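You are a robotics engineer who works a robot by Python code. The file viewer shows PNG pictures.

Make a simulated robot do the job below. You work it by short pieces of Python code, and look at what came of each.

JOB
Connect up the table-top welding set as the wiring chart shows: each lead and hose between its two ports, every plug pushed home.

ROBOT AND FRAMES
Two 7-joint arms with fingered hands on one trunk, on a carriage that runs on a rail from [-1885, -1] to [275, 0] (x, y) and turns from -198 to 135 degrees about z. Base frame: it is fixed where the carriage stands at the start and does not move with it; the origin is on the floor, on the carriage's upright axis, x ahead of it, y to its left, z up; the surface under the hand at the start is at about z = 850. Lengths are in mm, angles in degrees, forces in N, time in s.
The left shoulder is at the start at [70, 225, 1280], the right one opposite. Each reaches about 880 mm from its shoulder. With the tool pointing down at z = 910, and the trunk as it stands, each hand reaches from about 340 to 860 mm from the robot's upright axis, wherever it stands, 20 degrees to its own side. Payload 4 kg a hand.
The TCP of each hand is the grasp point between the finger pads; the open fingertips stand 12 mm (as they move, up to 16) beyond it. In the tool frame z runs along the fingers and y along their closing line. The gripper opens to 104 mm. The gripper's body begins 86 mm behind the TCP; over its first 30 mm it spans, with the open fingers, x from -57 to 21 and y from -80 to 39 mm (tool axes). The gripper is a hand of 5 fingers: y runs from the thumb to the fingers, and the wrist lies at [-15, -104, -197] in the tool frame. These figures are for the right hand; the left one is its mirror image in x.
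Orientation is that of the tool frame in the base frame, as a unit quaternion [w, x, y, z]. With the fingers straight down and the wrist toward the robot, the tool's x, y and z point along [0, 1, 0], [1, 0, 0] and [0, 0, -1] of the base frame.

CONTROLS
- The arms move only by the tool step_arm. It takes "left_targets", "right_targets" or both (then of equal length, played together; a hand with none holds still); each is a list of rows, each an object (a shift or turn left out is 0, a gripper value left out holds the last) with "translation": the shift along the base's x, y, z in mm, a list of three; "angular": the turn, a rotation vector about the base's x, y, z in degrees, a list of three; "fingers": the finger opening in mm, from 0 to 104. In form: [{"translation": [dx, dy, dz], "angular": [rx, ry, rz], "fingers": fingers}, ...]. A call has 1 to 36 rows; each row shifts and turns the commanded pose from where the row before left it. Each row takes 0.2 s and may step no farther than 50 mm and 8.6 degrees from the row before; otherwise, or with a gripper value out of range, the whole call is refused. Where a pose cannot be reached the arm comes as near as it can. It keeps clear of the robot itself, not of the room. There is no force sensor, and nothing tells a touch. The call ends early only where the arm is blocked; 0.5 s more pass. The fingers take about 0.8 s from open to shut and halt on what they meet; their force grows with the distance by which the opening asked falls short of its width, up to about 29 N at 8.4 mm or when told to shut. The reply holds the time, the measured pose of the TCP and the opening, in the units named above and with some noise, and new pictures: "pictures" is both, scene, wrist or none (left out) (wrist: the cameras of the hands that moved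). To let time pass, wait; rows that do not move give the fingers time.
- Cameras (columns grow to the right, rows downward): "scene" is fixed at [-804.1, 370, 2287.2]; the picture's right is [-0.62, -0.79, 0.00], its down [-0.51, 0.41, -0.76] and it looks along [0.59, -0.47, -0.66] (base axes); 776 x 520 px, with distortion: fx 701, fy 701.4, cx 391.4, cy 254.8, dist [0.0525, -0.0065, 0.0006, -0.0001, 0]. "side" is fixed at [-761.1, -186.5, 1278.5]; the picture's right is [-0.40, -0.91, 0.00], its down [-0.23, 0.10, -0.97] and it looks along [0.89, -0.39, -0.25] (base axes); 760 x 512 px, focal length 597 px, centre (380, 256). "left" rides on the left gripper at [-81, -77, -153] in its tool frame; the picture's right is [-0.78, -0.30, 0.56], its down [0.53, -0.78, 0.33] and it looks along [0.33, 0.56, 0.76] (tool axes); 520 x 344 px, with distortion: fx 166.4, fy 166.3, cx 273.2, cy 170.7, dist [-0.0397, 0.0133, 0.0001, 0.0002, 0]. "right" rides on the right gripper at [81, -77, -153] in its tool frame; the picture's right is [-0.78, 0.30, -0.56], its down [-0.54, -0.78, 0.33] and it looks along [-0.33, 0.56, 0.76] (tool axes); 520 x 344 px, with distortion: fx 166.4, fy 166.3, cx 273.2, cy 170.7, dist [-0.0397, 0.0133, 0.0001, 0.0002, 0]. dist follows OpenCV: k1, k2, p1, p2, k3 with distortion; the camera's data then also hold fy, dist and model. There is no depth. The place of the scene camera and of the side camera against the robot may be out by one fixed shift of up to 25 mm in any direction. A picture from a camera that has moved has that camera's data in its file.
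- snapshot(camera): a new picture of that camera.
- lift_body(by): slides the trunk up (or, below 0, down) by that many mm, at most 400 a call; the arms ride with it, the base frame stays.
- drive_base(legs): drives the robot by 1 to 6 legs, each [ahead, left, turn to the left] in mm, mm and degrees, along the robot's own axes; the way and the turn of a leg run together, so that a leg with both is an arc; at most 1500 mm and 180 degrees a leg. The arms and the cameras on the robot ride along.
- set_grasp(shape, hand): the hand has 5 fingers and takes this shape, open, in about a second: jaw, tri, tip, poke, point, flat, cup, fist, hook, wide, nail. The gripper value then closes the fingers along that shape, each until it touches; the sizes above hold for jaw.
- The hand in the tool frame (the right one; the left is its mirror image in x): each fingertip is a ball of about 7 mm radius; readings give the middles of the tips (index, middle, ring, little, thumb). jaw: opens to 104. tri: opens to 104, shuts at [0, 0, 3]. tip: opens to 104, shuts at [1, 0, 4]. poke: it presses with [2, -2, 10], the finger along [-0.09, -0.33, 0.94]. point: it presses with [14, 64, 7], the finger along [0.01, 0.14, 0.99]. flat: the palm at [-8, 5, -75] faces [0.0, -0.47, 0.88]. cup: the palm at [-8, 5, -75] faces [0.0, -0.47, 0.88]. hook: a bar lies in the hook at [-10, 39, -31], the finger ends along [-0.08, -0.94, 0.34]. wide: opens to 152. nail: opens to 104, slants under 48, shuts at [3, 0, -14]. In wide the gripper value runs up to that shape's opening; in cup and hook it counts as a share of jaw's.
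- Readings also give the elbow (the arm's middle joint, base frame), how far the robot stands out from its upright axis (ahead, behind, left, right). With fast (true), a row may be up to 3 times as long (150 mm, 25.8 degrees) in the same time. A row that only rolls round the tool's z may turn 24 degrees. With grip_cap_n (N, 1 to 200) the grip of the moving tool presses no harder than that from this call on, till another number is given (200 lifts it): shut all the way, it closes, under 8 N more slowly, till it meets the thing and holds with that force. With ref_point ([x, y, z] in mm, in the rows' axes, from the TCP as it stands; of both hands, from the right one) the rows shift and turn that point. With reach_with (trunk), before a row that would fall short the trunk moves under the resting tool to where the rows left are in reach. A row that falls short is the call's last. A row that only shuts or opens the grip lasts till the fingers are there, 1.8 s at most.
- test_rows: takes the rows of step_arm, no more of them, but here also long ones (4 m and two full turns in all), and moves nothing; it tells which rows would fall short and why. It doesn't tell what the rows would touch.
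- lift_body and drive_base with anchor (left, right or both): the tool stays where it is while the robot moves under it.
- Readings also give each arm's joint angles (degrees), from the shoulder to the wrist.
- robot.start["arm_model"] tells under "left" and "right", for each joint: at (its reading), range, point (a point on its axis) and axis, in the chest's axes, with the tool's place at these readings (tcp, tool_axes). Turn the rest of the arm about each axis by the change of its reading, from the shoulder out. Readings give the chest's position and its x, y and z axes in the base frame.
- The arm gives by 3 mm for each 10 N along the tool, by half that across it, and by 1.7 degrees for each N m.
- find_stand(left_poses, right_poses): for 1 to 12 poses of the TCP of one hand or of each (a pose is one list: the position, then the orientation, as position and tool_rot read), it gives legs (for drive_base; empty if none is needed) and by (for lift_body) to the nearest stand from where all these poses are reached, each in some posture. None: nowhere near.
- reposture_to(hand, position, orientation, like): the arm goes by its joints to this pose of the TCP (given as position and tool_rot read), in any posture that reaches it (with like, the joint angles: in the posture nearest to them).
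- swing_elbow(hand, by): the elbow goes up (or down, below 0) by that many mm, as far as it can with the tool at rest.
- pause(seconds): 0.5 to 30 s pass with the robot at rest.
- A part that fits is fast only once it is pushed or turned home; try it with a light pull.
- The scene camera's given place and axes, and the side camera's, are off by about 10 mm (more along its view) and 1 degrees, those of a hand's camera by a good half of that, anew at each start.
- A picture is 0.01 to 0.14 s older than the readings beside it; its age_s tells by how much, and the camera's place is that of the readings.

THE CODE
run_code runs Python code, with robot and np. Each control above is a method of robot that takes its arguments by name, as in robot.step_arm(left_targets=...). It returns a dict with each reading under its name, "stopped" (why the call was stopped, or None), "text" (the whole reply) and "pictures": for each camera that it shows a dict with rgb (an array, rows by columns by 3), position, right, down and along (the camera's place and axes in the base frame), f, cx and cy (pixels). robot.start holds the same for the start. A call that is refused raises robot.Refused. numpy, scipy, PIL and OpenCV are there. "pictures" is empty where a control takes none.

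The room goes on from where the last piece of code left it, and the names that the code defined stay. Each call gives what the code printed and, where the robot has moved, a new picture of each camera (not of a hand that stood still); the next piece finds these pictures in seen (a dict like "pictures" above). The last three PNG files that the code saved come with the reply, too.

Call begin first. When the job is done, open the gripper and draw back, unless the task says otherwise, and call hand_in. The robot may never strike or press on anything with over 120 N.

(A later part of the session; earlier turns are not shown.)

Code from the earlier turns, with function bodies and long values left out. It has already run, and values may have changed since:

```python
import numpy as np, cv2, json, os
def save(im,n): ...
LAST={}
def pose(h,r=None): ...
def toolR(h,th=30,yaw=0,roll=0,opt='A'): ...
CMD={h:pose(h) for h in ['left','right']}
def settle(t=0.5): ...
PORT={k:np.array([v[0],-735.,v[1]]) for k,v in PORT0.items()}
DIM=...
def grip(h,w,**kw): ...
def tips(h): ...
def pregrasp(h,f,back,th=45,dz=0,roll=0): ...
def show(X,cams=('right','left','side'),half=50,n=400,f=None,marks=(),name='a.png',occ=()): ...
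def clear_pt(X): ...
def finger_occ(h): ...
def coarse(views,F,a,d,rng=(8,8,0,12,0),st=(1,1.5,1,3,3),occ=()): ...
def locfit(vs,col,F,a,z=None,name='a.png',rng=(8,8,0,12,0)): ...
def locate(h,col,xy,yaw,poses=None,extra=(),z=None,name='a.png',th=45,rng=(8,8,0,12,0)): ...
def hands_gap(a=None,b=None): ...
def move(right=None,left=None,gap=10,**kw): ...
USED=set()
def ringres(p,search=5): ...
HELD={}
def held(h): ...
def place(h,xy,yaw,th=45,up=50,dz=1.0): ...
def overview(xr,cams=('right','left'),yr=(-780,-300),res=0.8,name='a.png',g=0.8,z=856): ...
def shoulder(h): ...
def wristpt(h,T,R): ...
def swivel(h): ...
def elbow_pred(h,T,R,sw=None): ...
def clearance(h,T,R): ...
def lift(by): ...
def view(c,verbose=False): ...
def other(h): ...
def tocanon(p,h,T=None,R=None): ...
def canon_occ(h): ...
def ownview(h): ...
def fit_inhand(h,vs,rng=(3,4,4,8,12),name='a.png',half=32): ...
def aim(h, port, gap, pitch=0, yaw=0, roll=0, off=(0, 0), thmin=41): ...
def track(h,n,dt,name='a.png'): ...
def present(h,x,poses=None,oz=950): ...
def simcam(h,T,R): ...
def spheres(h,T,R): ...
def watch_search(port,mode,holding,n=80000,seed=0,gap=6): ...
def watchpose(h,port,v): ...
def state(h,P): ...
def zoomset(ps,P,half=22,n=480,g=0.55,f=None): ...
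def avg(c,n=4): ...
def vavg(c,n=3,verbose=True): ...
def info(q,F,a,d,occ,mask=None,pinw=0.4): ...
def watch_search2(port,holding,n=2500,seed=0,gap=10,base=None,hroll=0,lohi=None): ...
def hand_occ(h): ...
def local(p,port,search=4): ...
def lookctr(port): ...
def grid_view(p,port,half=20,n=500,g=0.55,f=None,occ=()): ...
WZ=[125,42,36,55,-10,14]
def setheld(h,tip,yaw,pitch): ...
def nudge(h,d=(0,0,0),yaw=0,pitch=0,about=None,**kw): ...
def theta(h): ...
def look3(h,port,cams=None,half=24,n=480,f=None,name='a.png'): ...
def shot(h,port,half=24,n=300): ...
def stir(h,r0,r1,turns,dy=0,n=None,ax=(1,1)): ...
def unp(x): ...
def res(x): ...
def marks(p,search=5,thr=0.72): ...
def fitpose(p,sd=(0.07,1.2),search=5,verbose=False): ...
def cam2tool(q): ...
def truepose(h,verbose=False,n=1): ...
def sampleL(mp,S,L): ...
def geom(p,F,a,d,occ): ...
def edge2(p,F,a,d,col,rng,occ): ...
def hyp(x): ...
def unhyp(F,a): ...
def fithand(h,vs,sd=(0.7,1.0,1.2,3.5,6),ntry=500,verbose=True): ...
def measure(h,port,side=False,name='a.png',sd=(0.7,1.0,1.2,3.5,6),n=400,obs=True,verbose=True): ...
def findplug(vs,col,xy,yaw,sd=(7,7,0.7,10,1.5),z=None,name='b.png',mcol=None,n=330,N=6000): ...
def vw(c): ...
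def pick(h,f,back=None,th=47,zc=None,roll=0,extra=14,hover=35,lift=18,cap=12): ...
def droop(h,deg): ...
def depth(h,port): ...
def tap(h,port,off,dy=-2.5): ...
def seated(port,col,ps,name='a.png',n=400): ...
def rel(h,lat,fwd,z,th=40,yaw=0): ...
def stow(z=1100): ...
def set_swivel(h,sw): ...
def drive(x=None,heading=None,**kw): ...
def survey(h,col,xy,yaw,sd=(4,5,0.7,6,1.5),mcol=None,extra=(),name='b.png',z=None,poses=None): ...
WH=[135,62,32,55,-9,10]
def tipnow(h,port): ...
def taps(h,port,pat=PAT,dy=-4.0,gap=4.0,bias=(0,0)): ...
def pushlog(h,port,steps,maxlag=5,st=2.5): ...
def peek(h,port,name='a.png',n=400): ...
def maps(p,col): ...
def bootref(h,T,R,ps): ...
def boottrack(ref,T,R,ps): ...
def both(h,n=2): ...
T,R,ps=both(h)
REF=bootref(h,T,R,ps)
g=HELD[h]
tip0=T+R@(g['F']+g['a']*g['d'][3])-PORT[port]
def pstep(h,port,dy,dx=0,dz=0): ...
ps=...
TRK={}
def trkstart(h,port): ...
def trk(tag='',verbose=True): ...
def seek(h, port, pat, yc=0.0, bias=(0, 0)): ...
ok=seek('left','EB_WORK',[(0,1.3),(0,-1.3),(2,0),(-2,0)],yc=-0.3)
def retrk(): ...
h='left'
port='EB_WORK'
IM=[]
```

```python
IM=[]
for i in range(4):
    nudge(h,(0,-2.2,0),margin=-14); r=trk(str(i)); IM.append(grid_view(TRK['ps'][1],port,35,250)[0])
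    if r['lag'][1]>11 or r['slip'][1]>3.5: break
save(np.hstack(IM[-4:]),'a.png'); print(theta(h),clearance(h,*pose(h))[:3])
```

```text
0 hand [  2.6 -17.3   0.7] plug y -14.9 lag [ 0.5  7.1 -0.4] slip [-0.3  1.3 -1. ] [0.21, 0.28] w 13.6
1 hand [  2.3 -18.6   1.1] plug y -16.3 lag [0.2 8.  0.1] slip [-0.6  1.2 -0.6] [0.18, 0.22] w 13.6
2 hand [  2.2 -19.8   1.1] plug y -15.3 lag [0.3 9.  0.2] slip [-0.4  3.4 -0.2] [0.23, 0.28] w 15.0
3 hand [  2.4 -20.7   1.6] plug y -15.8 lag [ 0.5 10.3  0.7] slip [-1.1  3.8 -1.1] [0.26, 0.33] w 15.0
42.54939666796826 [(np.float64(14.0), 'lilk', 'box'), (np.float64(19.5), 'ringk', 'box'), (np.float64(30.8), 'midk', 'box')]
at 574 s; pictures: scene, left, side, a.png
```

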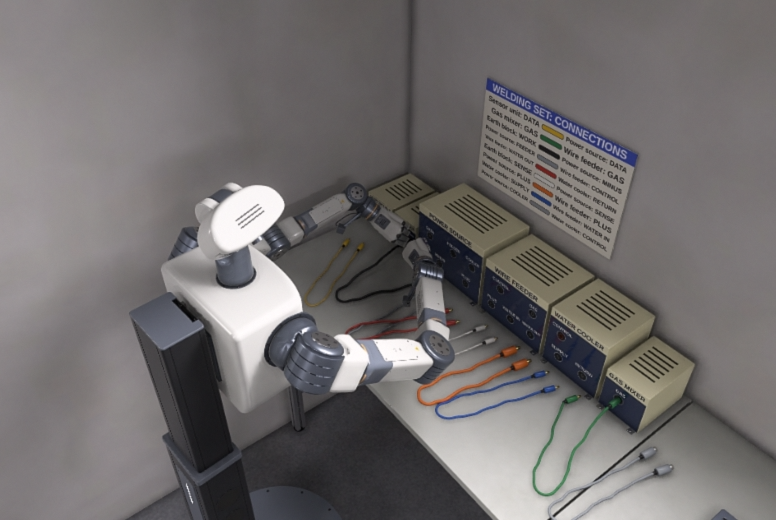

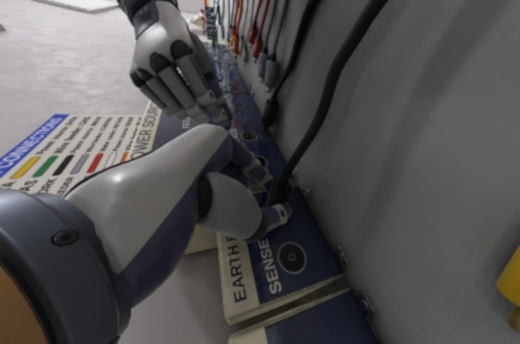

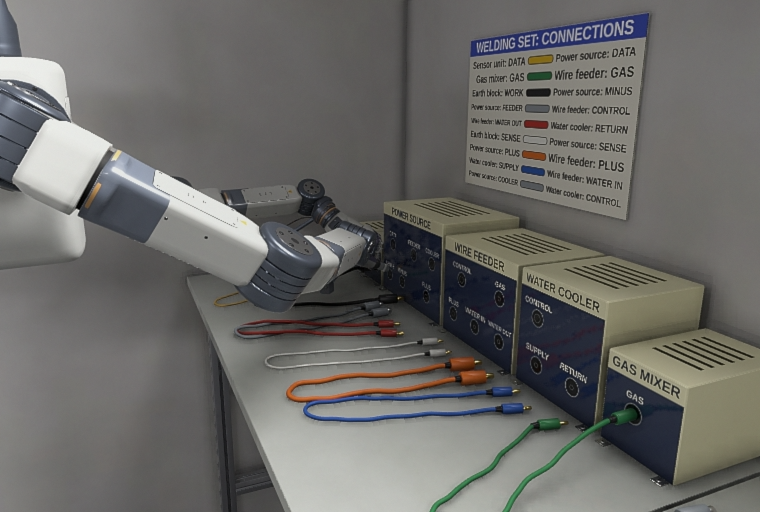

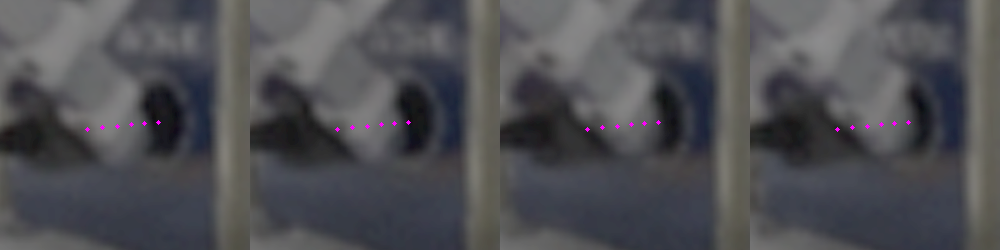

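```python
nudge(h,(0,7,0),margin=-14); r=trk('relax'); retrk()
for i in range(4):
    nudge(h,(0,2.2,0),margin=-14); r=trk('pull %d'%i)
    if r['lag'][1]<-3: break
nudge(h,(0,r['lag'][1]-2,0),margin=-14); r=trk('back')
```

```text
relax hand [  2.2 -19.8   1.6] plug y -15.7 lag [0.2 4.2 0.5] slip [-0.5  3.  -0.7] [0.22, 0.26] w 14.6
pull 0 hand [  2.3 -19.5   1.6] plug y -15.6 lag [0.2 2.3 0.3] slip [ 0.1 -0.2  0.1] [0.05, 0.08] w 14.6
pull 1 hand [  2.3 -18.8   1.6] plug y -15.2 lag [0.2 0.8 0.4] slip [ 0.  -0.5  0.3] [0.05, 0.08] w 14.3
pull 2 hand [  2.3 -18.7   1.4] plug y -15.0 lag [ 0.1 -1.2 -0. ] slip [ 0.  -0.5  0.4] [0.06, 0.1] w 14.0
pull 3 hand [  2.5 -18.1   1.2] plug y -14.6 lag [ 0.3 -2.9 -0.3] slip [-0.1 -0.6 -0.8] [0.1, 0.14] w 13.4
back hand [  2.3 -19.1   1.6] plug y -15.1 lag [0.2 1.  0.2] slip [-0.4 -0.1 -1.5] [0.12, 0.14] w 13.4
at 580 s; pictures: scene, side
```

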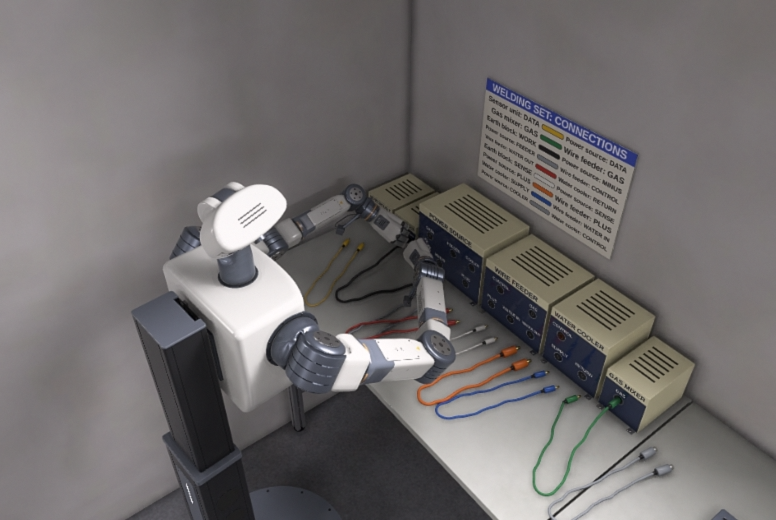

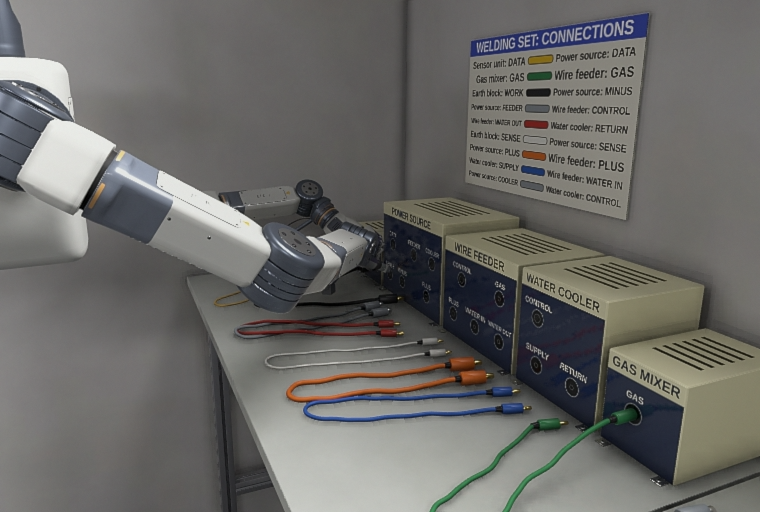

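```python
nudge(h,(0,-5,0),margin=-14); r=trk('push'); nudge(h,(0,r['lag'][1]-0.5,0),margin=-14)
def release(h,up=45,back=35,extra=14):
    d=HELD[h]['d']; grip(h,2*d[0]+extra); settle(); T,R=CMD[h]
    move(**{h:[(T-R[:,2]*18,R),(T+[0,back,up],R)]},step=12,quiet=True,margin=-10); settle(); HELD.pop(h)
release(h); USED.add('EB_WORK')
po=fitpose(avg('right',4))[0]; pw=fitpose(avg('left',4))[0]
seated('EB_WORK','blackh',[po,pw])
save(np.hstack([grid_view(p,'EB_WORK',35,450)[0] for p in (po,pw)]),'b.png')
```

```text
push hand [  1.8 -20.3   1.6] plug y -15.6 lag [-0.1  4.7  0.5] slip [-0.3  0.6 -2. ] [0.09, 0.13] w 13.8
Traceback (most recent call last):
  File "code94", line 7, in <module>
    seated('EB_WORK','blackh',[po,pw])
    ~~~~~~^^^^^^^^^^^^^^^^^^^^^^^^^^^^
  File "code76", line 9, in seated
    d=DIM[col]; P=PORT[port]; x0=np.array([0,0,0.]);
      ~~~^^^^^
KeyError: 'blackh'
at 586 s; pictures: scene, left, side
```

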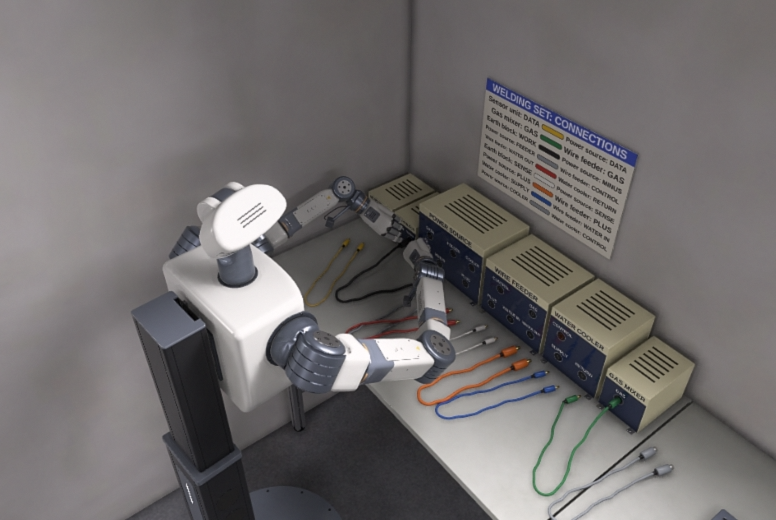

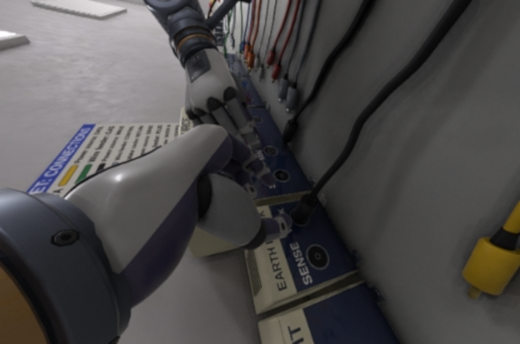

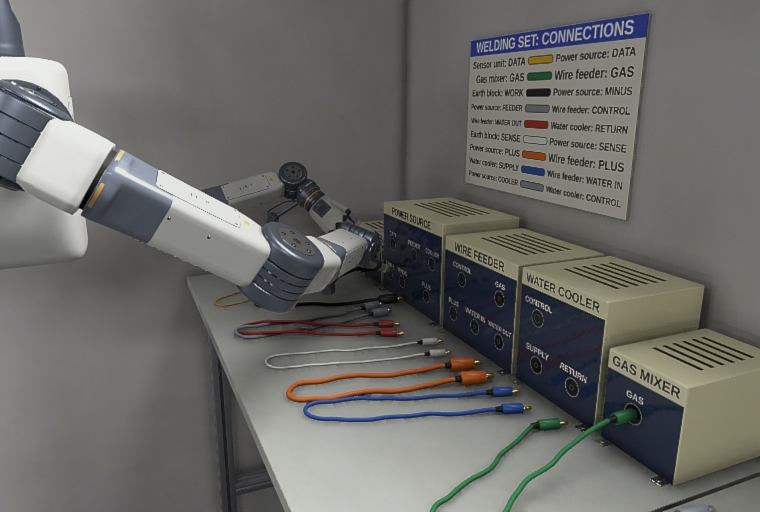

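```python
DIM['blackh']=DIM['black']
seated('EB_WORK','blackh',[po,pw])
save(np.hstack([grid_view(p,'EB_WORK',35,450)[0] for p in (po,pw)]),'b.png')
```

```text
EB_WORK blackh gap 0.3 yaw,pitch [1.  1.9]
at 586 s; pictures: a.png, b.png
```

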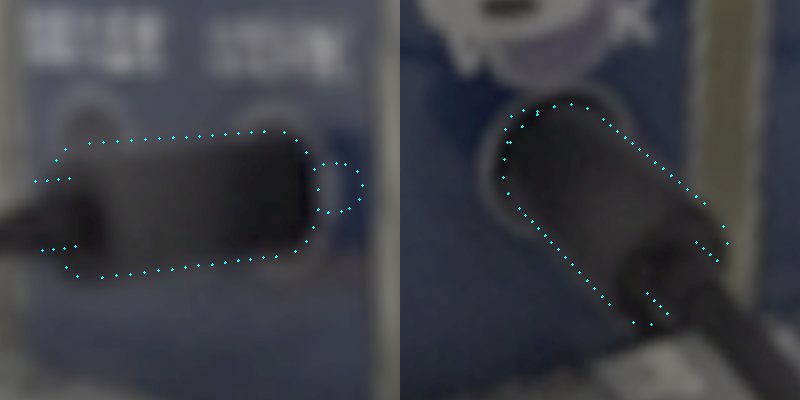

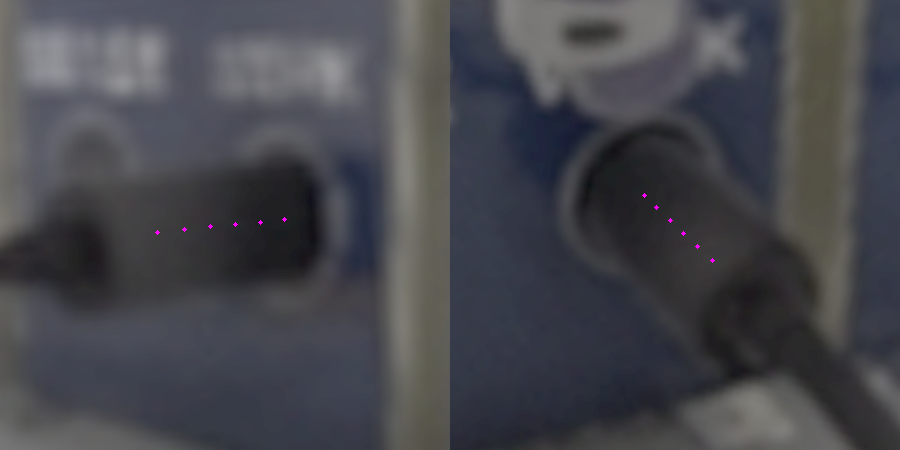

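```python
move(right=[(CMD['right'][0]+[0,20,40],None),(np.array([230,-670,960.]),toolR('right',45))],left=[(CMD['left'][0]+[0,20,40],None),(np.array([430,-660,965.]),toolR('left',35))],quiet=True); settle()
overview((250,620),cams=('right','left'),yr=(-770,-560),res=0.5)
print(swivel('left'),swivel('right'))
```

```text
(37, 204, 524) (61, 226, 489)
at 589 s; pictures: scene, right, left, side, a.png
```

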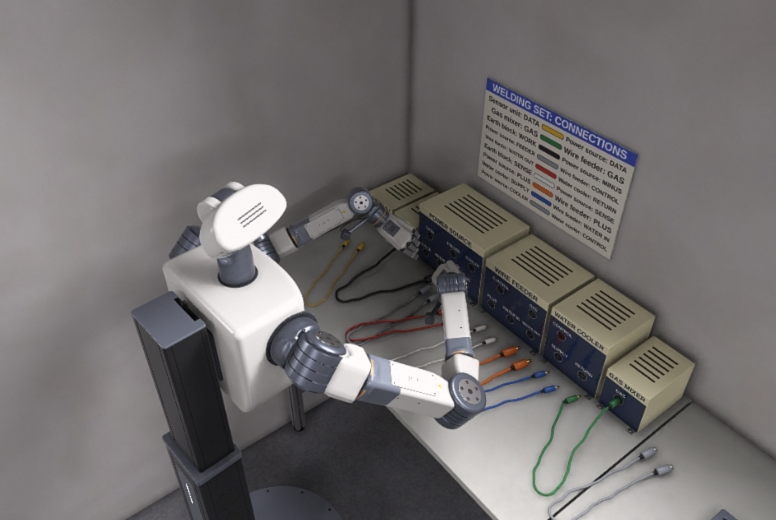

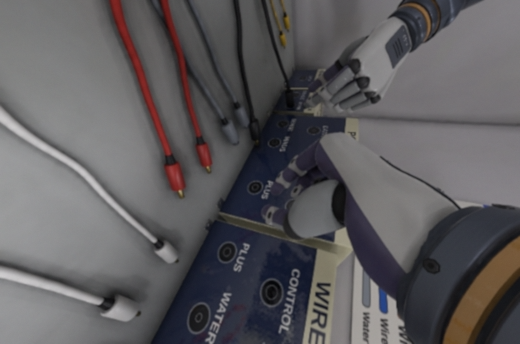

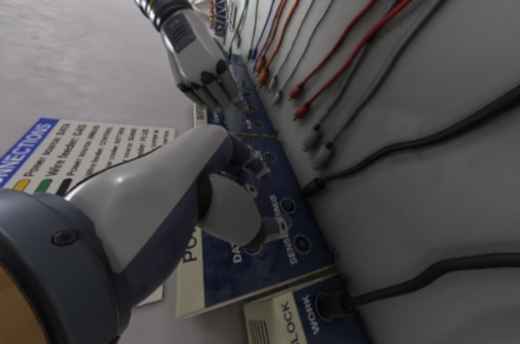

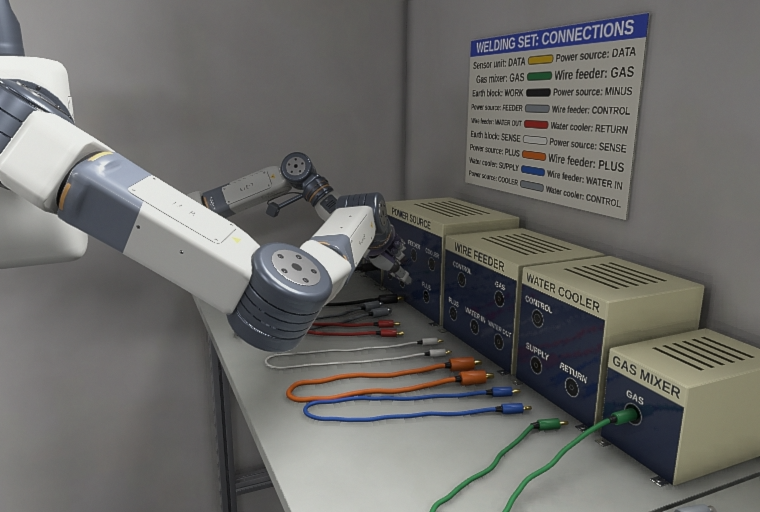

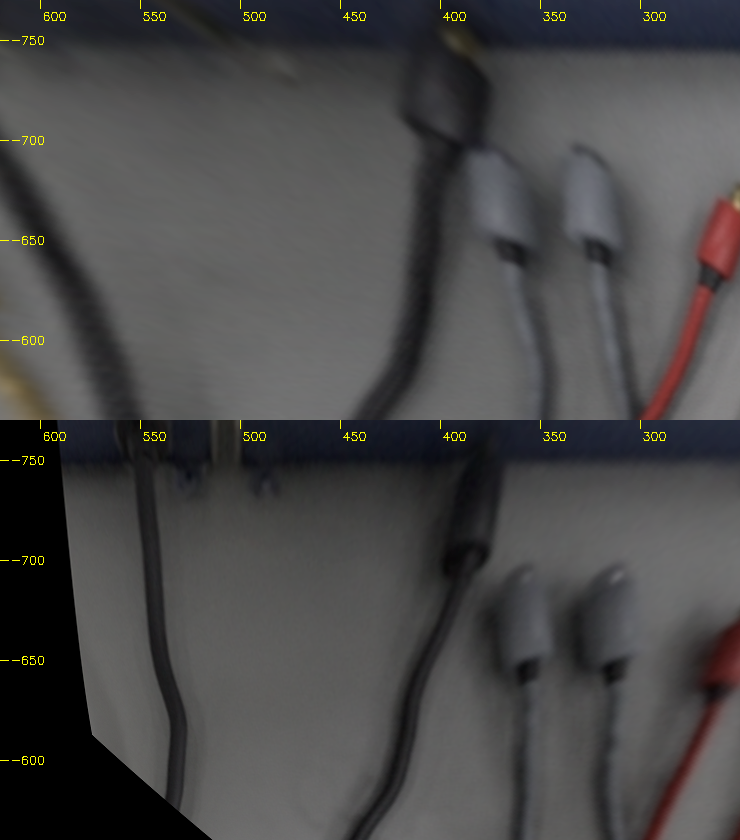

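```python
f=survey('left','black',(387,-732),-10,mcol='blackh',extra=('right',))
```

```text
black F [ 384.6 -731.2  862.3] yp [-9.4 -0.2] n [25, 22, 40] score 30
at 592 s; pictures: scene, left, side, b.png
```

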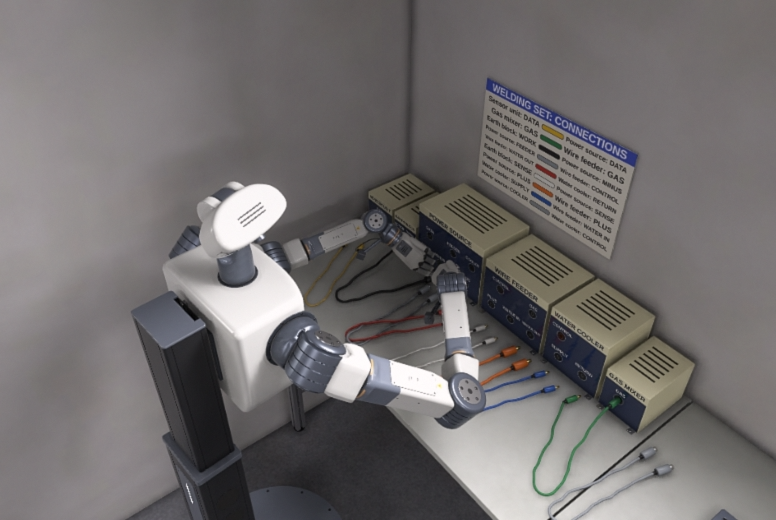

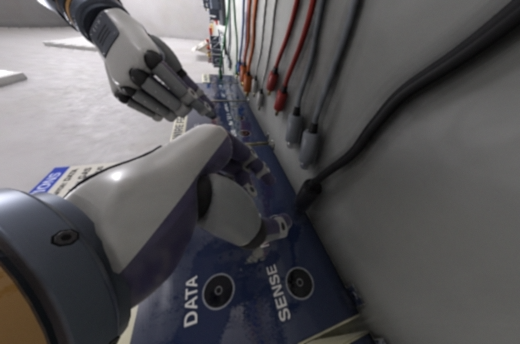

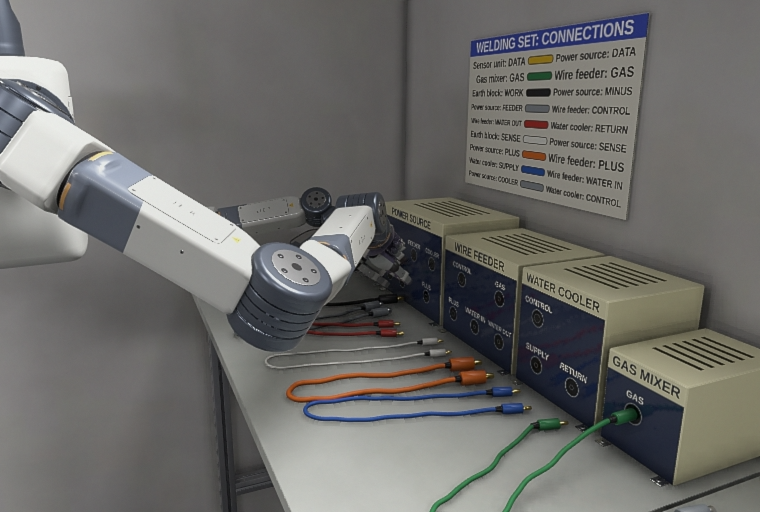

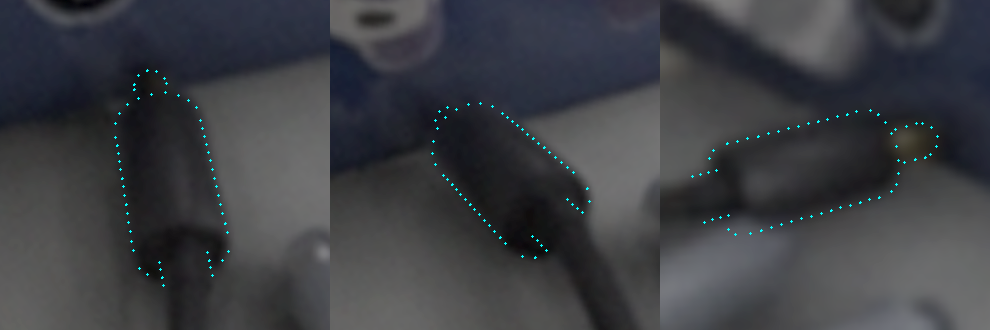

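```python
h='left'; port='PS_MINUS'
pick(h,f,back=23,cap=14,lift=0,extra=12); HELD[h]['col']='blackh'
move(left=[(CMD[h][0]+[0,6,5],None),(CMD[h][0]+[0,12,22],None)],step=8,quiet=True); settle(); print(LAST['left_width'])
def approach(h,port,gap=12,W=None,**kw):
    T,R=aim(h,port,gap,**kw); o=other(h); W=W or (WH if o in HELD else WZ)
    move(**{h:(T,R)},step=15,quiet=True)
    Tw,Rw=watchpose(h,port,W); move(**{o:(Tw,Rw)},step=25,quiet=True); settle()
approach(h,port,14)
f=measure(h,port)
```

```text
left pick err [-0.6  0.3 -0.5] w 15.1 [0.7, 14.8, 3.5] [0.1, -14.9, 3.3]
15.1
left prior [ 0.  -1.4 23.2  0.  -2. ] fit [ 0.3 -2.  23.2  4.6 -1.6] n [26, 21]
tip-port [ 2.2 13.4 -1. ] yaw,pitch [4.4 0.2] theta 46.7 marks [6, 9] w 15.1
at 600 s; pictures: scene, right, left, side, a.png
```

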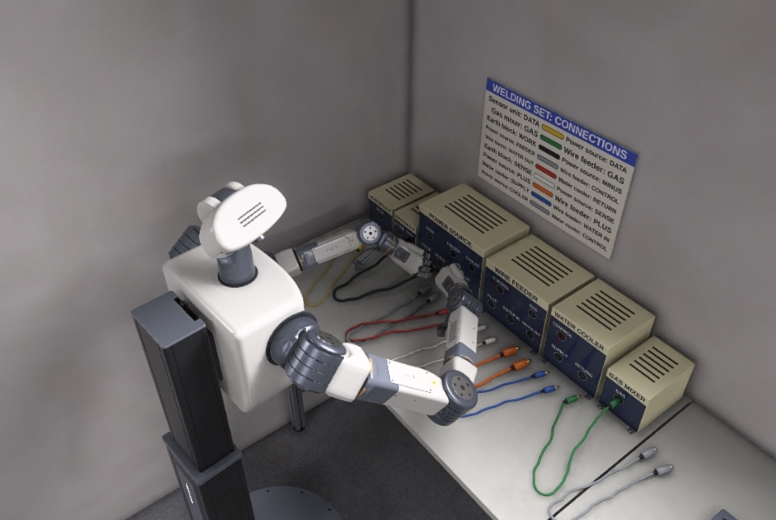

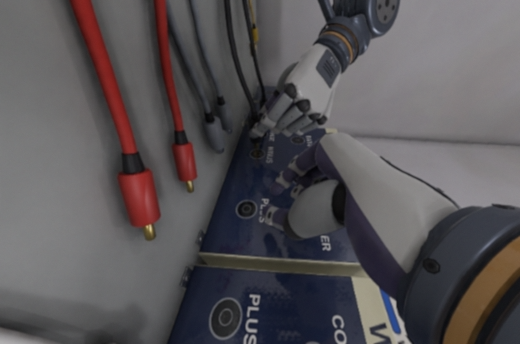

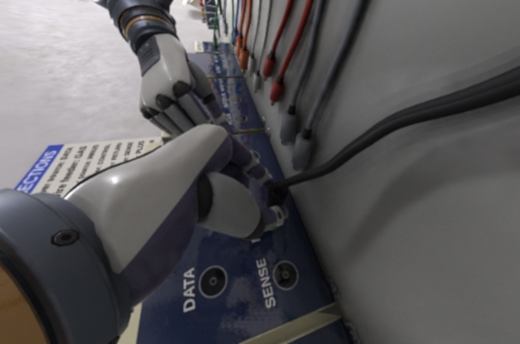

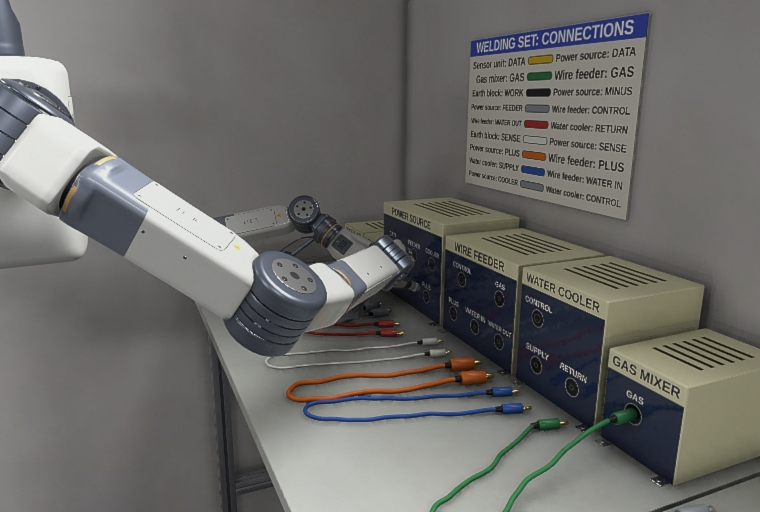

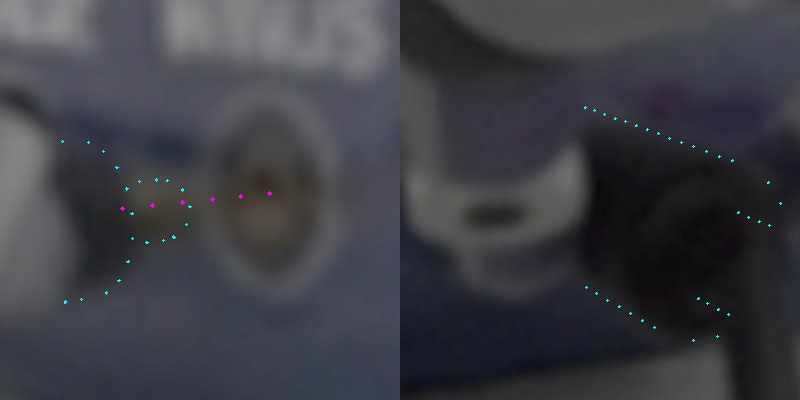

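```python
nudge(h,(0.2,-8,1.7),yaw=-1,margin=-10)
f=measure(h,port)
trkstart(h,port)
ok=seek(h,port,[(0,0),(-2,0),(2,0),(0,-1.3),(0,1.3)],yc=-0.3,bias=(2.3,0.7)); print(ok)
```

```text
left prior [ 0.1 -2.  23.2  4.6 -1.6] fit [ 0.3 -2.1 22.4  6.  -0.9] n [23, 19]
tip-port [4.1 6.6 0.3] yaw,pitch [5.3 0.9] theta 46.7 marks [6, 7] w 15.1
track from [4.1 6.6 0.3] [682, 266]
(0, 0) hand [ 2.1 -1.1  0.7] plug y -1.0 lag [ 0.   2.8 -0.1] slip [-0.3  0.1 -0.2] [0.12, 0.16] w 14.5
(-2, 0) hand [-0.3 -0.8  1. ] plug y -0.9 lag [-0.3  3.2 -0.1] slip [-0.5 -0.1 -0.1] [0.11, 0.18] w 14.4
(2, 0) hand [ 4.9 -3.9  0.6] plug y -4.3 lag [ 0.8 -0.1  0.2] slip [-0.6 -0.4 -0. ] [0.13, 0.17] w 14.5
   on hand [ 4.5 -5.6  0.8] plug y -5.5 lag [0.3 0.3 0.4] slip [-0.6  0.1 -0.3] [0.15, 0.18] w 14.5
True
at 613 s; pictures: scene, left, side, a.png
```

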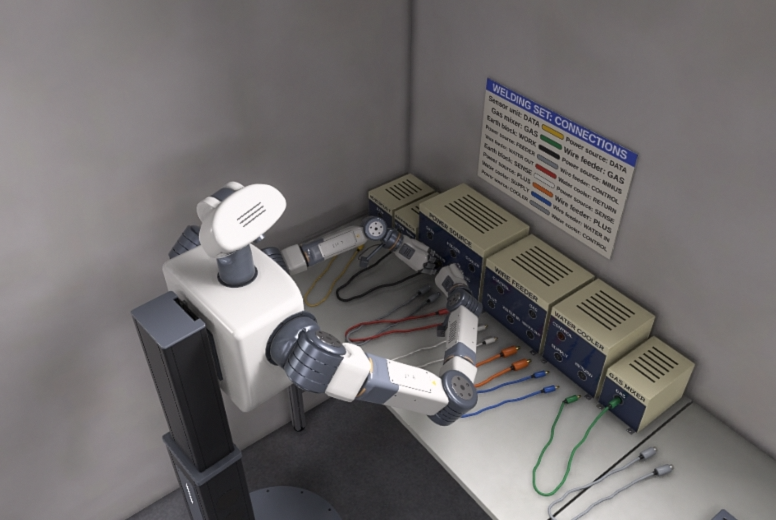

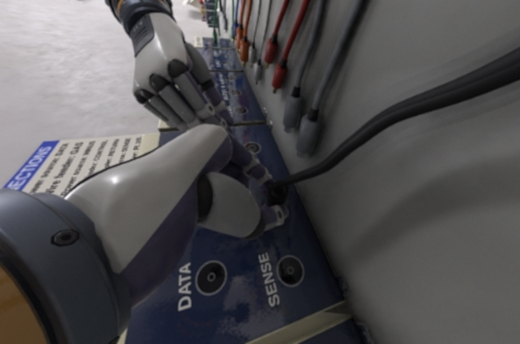

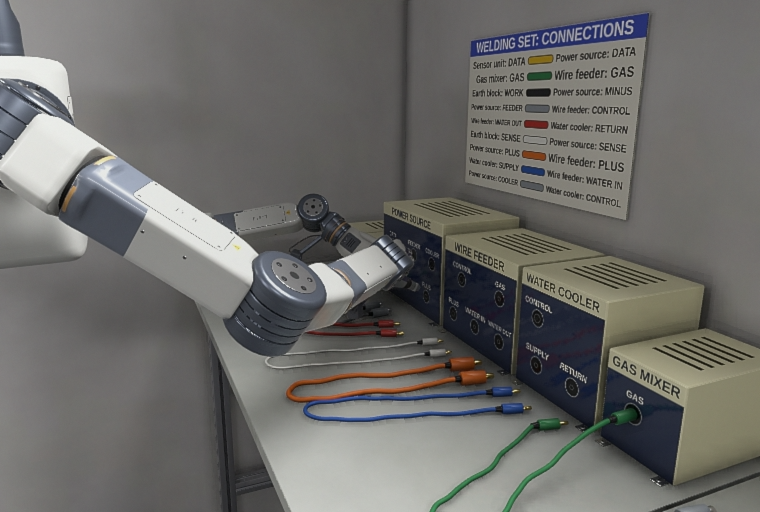

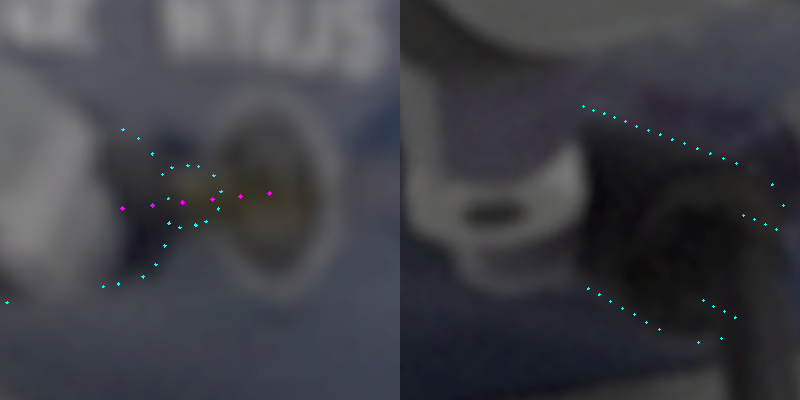

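```python
def home(h,port,cap=20,maxlag=9.6,maxslip=4,st=2.3,n=14):
    retrk(); grip(h,0,grip_cap_n=cap); settle(); IM=[]
    for i in range(n):
        nudge(h,(0,-st,0),margin=-14); r=trk(str(i)); IM.append(grid_view(TRK['ps'][1],port,35,250)[0])
        if r['lag'][1]>maxlag or r['slip'][1]>maxslip: break
    save(np.hstack(IM[-4:]),'a.png'); print('theta',round(theta(h),1),clearance(h,*pose(h))[:2]); return r
r=home(h,port)
```

```text
0 hand [ 5.2 -6.7  0.4] plug y -5.6 lag [ 1.   1.6 -0.1] slip [-0.   1.  -0.8] [0.04, 0.1] w 14.7
1 hand [ 4.8 -8.1 -0. ] plug y -7.0 lag [ 0.7  2.5 -0.4] slip [-0.6  1.  -1.4] [0.06, 0.14] w 14.7
2 hand [  4.4 -10.8   0. ] plug y -9.3 lag [ 0.3  2.1 -0.4] slip [-0.4  1.4 -1.4] [0.05, 0.15] w 14.7
3 hand [  3.9 -12.2   0.9] plug y -10.7 lag [-0.2  3.   0.5] slip [-0.8  1.4 -1.4] [0.07, 0.18] w 14.7
4 hand [  3.6 -13.5   1.1] plug y -11.6 lag [-0.5  4.   0.8] slip [-0.6  1.8 -1.5] [0.07, 0.22] w 14.7
5 hand [  3.6 -14.1   1. ] plug y -12.0 lag [-0.4  5.7  0.8] slip [-0.9  2.  -1.5] [0.09, 0.22] w 14.8
6 hand [  3.6 -14.8   1.2] plug y -12.8 lag [-0.3  7.3  1. ] slip [-1.2  1.9 -1.5] [0.09, 0.24] w 14.9
7 hand [  3.7 -16.3   1. ] plug y -13.7 lag [-0.3  8.1  0.8] slip [-0.8  2.5 -1.3] [0.11, 0.24] w 15.2
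8 hand [  3.5 -19.5   1.6] plug y -16.9 lag [-0.4  7.2  1.4] slip [-0.9  2.4 -1.3] [0.13, 0.19] w 15.3
9 hand [  3.7 -20.4   1.7] plug y -17.2 lag [-0.2  8.6  1.5] slip [-0.7  3.  -1. ] [0.14, 0.21] w 15.8
10 hand [  3.8 -21.2   1.6] plug y -17.1 lag [-0.1 10.   1.6] slip [-0.9  4.  -1.3] [0.16, 0.22] w 15.9
theta 46.4 [(np.float64(14.6), 'lilk', 'box'), (np.float64(18.9), 'ringk', 'box')]
at 626 s; pictures: scene, left, side, a.png
```

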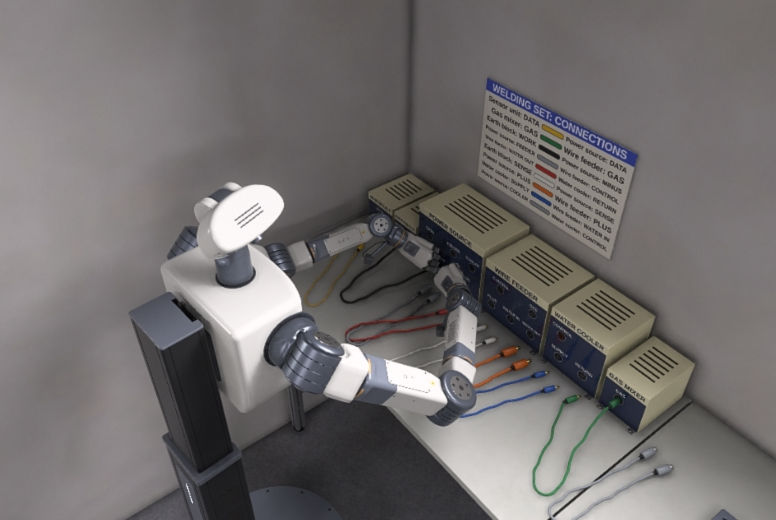

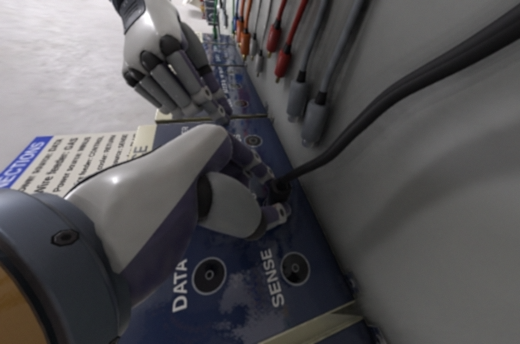

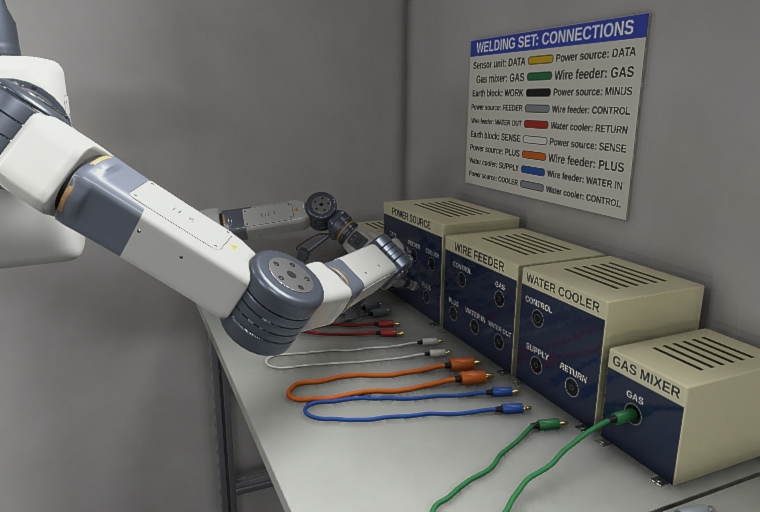

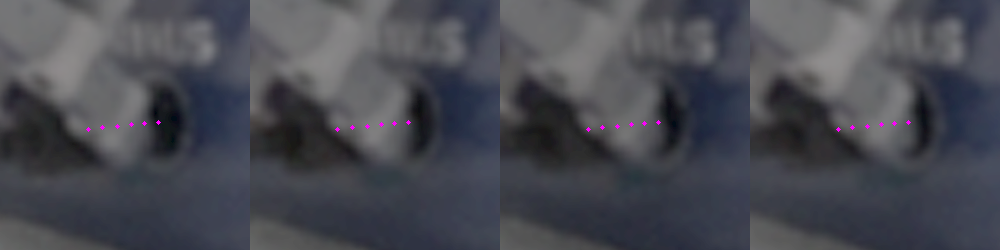

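```python
def finish(h,port,r,col,**kw):
    nudge(h,(0,r['lag'][1]-1.0,0),margin=-14); release(h,**kw); USED.add(port)
    ps=[fitpose(avg(c,4))[0] for c in (other(h),h)]
    return seated(port,col,ps)
finish(h,port,r,'blackh')
```

```text
PS_MINUS blackh gap 2.6 yaw,pitch [ 0.6 -0.2]
at 631 s; pictures: scene, right, left, side, a.png
```

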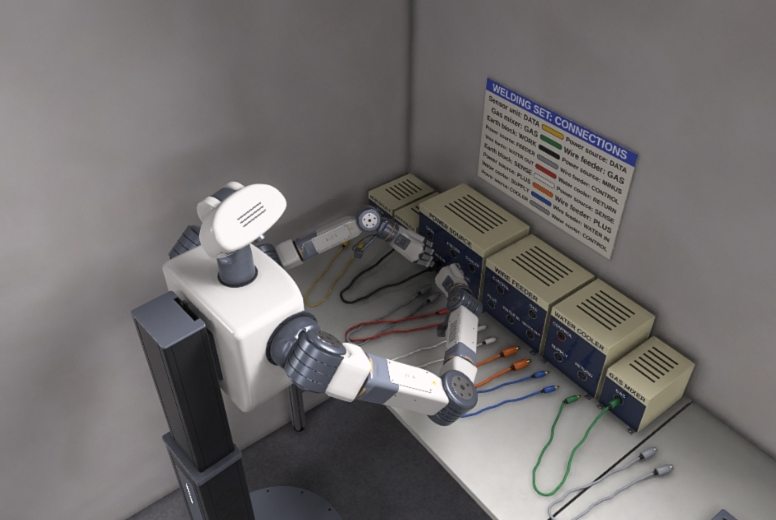

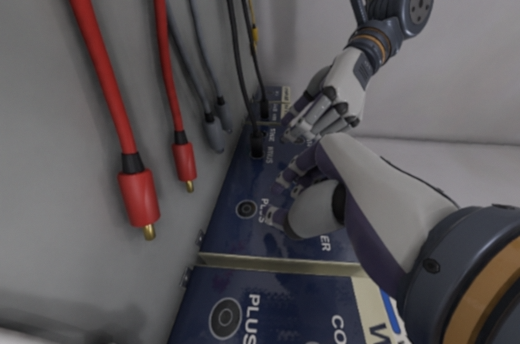

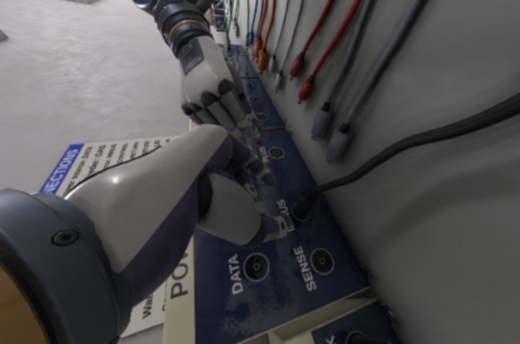

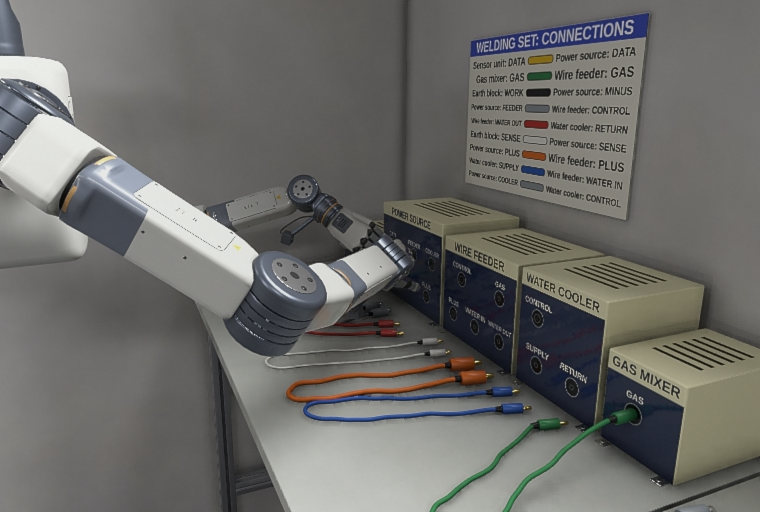

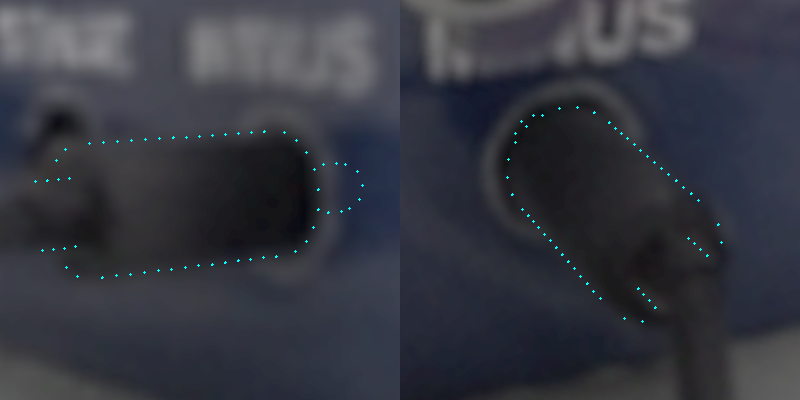

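```python
move(right=[(CMD['right'][0]+[0,25,35],None),(np.array([70,-660,960.]),toolR('right',35))],left=[(CMD['left'][0]+[0,20,30],None),(np.array([290,-665,960.]),toolR('left',45))],quiet=True); settle()
fR=survey('right','white',(91,-688),-13,extra=('left',))
fL=findplug(LAST['vs'],'white',(142,-700),-13,name='a.png')
print(swivel('left'),swivel('right'))
```

```text
white F [  91.1 -687.6  858.3] yp [-13.5  -0.2] n [53, 45, 31] score 53
white F [ 141.8 -699.   858.7] yp [-13.7   0.4] n [46, 47, 34] score 54
(32, 209, 509) (79, 227, 483)
at 637 s; pictures: scene, right, left, side, b.png, a.png
```

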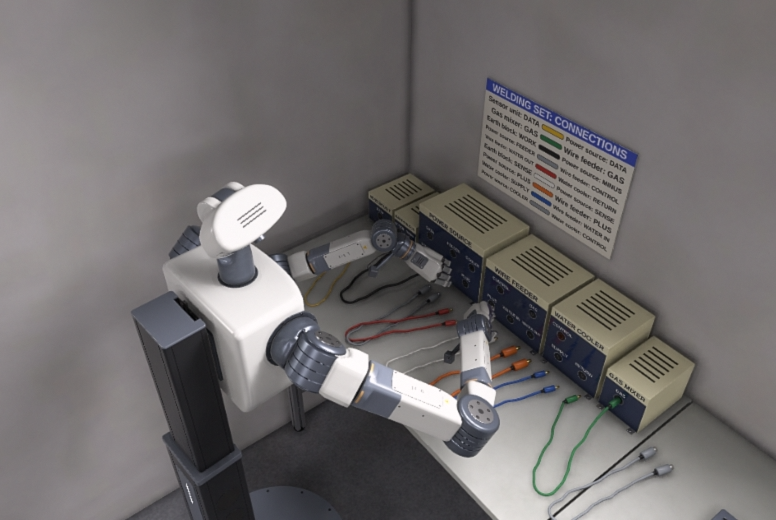

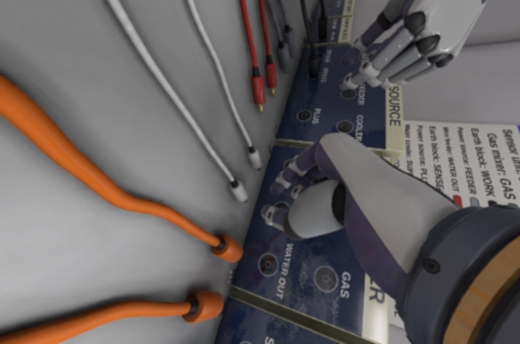

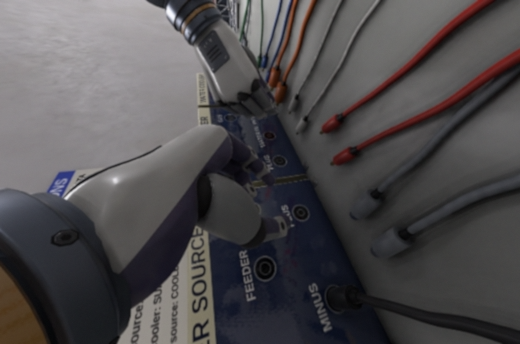

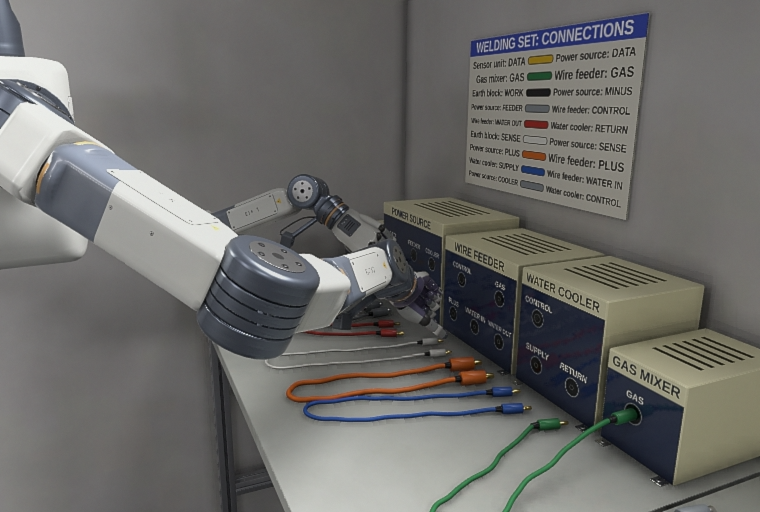

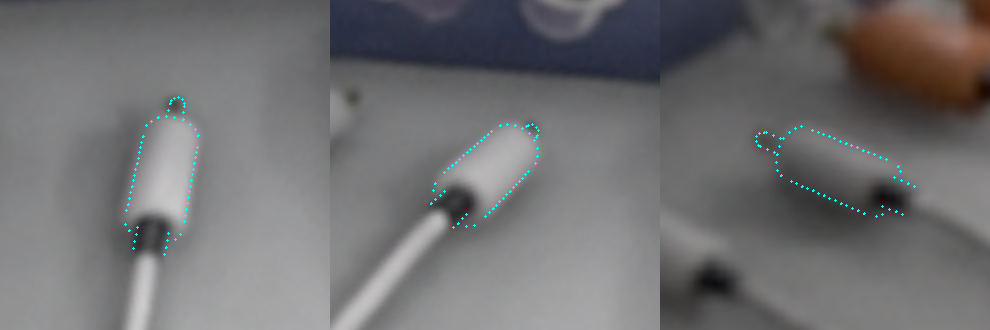

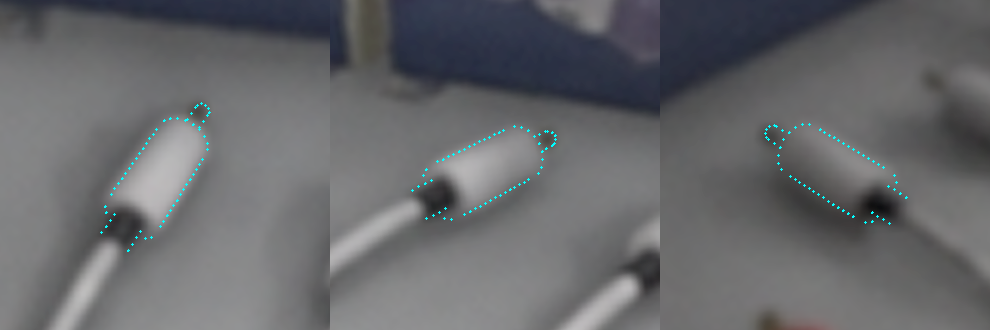

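```python
move(right=(np.array([-20,-665,950.]),toolR('right',45)),quiet=True); settle(); set_swivel('right',55)
fL=survey('left','white',fL['F'][:2],fL['yp'][0],sd=(2,2,0.7,3,1.5),extra=('right',),poses=[((0,0,45),45,-13)])
pick('left',fL,back=16,cap=12,lift=25)
T,R=CMD['left']; move(left=(T+[100,10,25],toolR('left',47,0)),step=15,quiet=True); settle(); print(LAST['left_width'])
move(right=(np.array([60,-660,950.]),toolR('right',35)),quiet=True); settle()
overview((-20,330),cams=('right',),yr=(-770,-400),res=0.6)
```

```text
right swivel (56, 219, 498) [-217.6, -236.4, 1053.8]
white F [ 144.  -699.3  858.6] yp [-13.5  -0.1] n [38, 50] score 33
left pick err [-0.5  0.2 -0.6] w 9.7 [-1.1, 11.8, 3.7] [0.0, -12.0, 2.4]
9.7
at 653 s; pictures: scene, right, left, side, b.png, a.png
```

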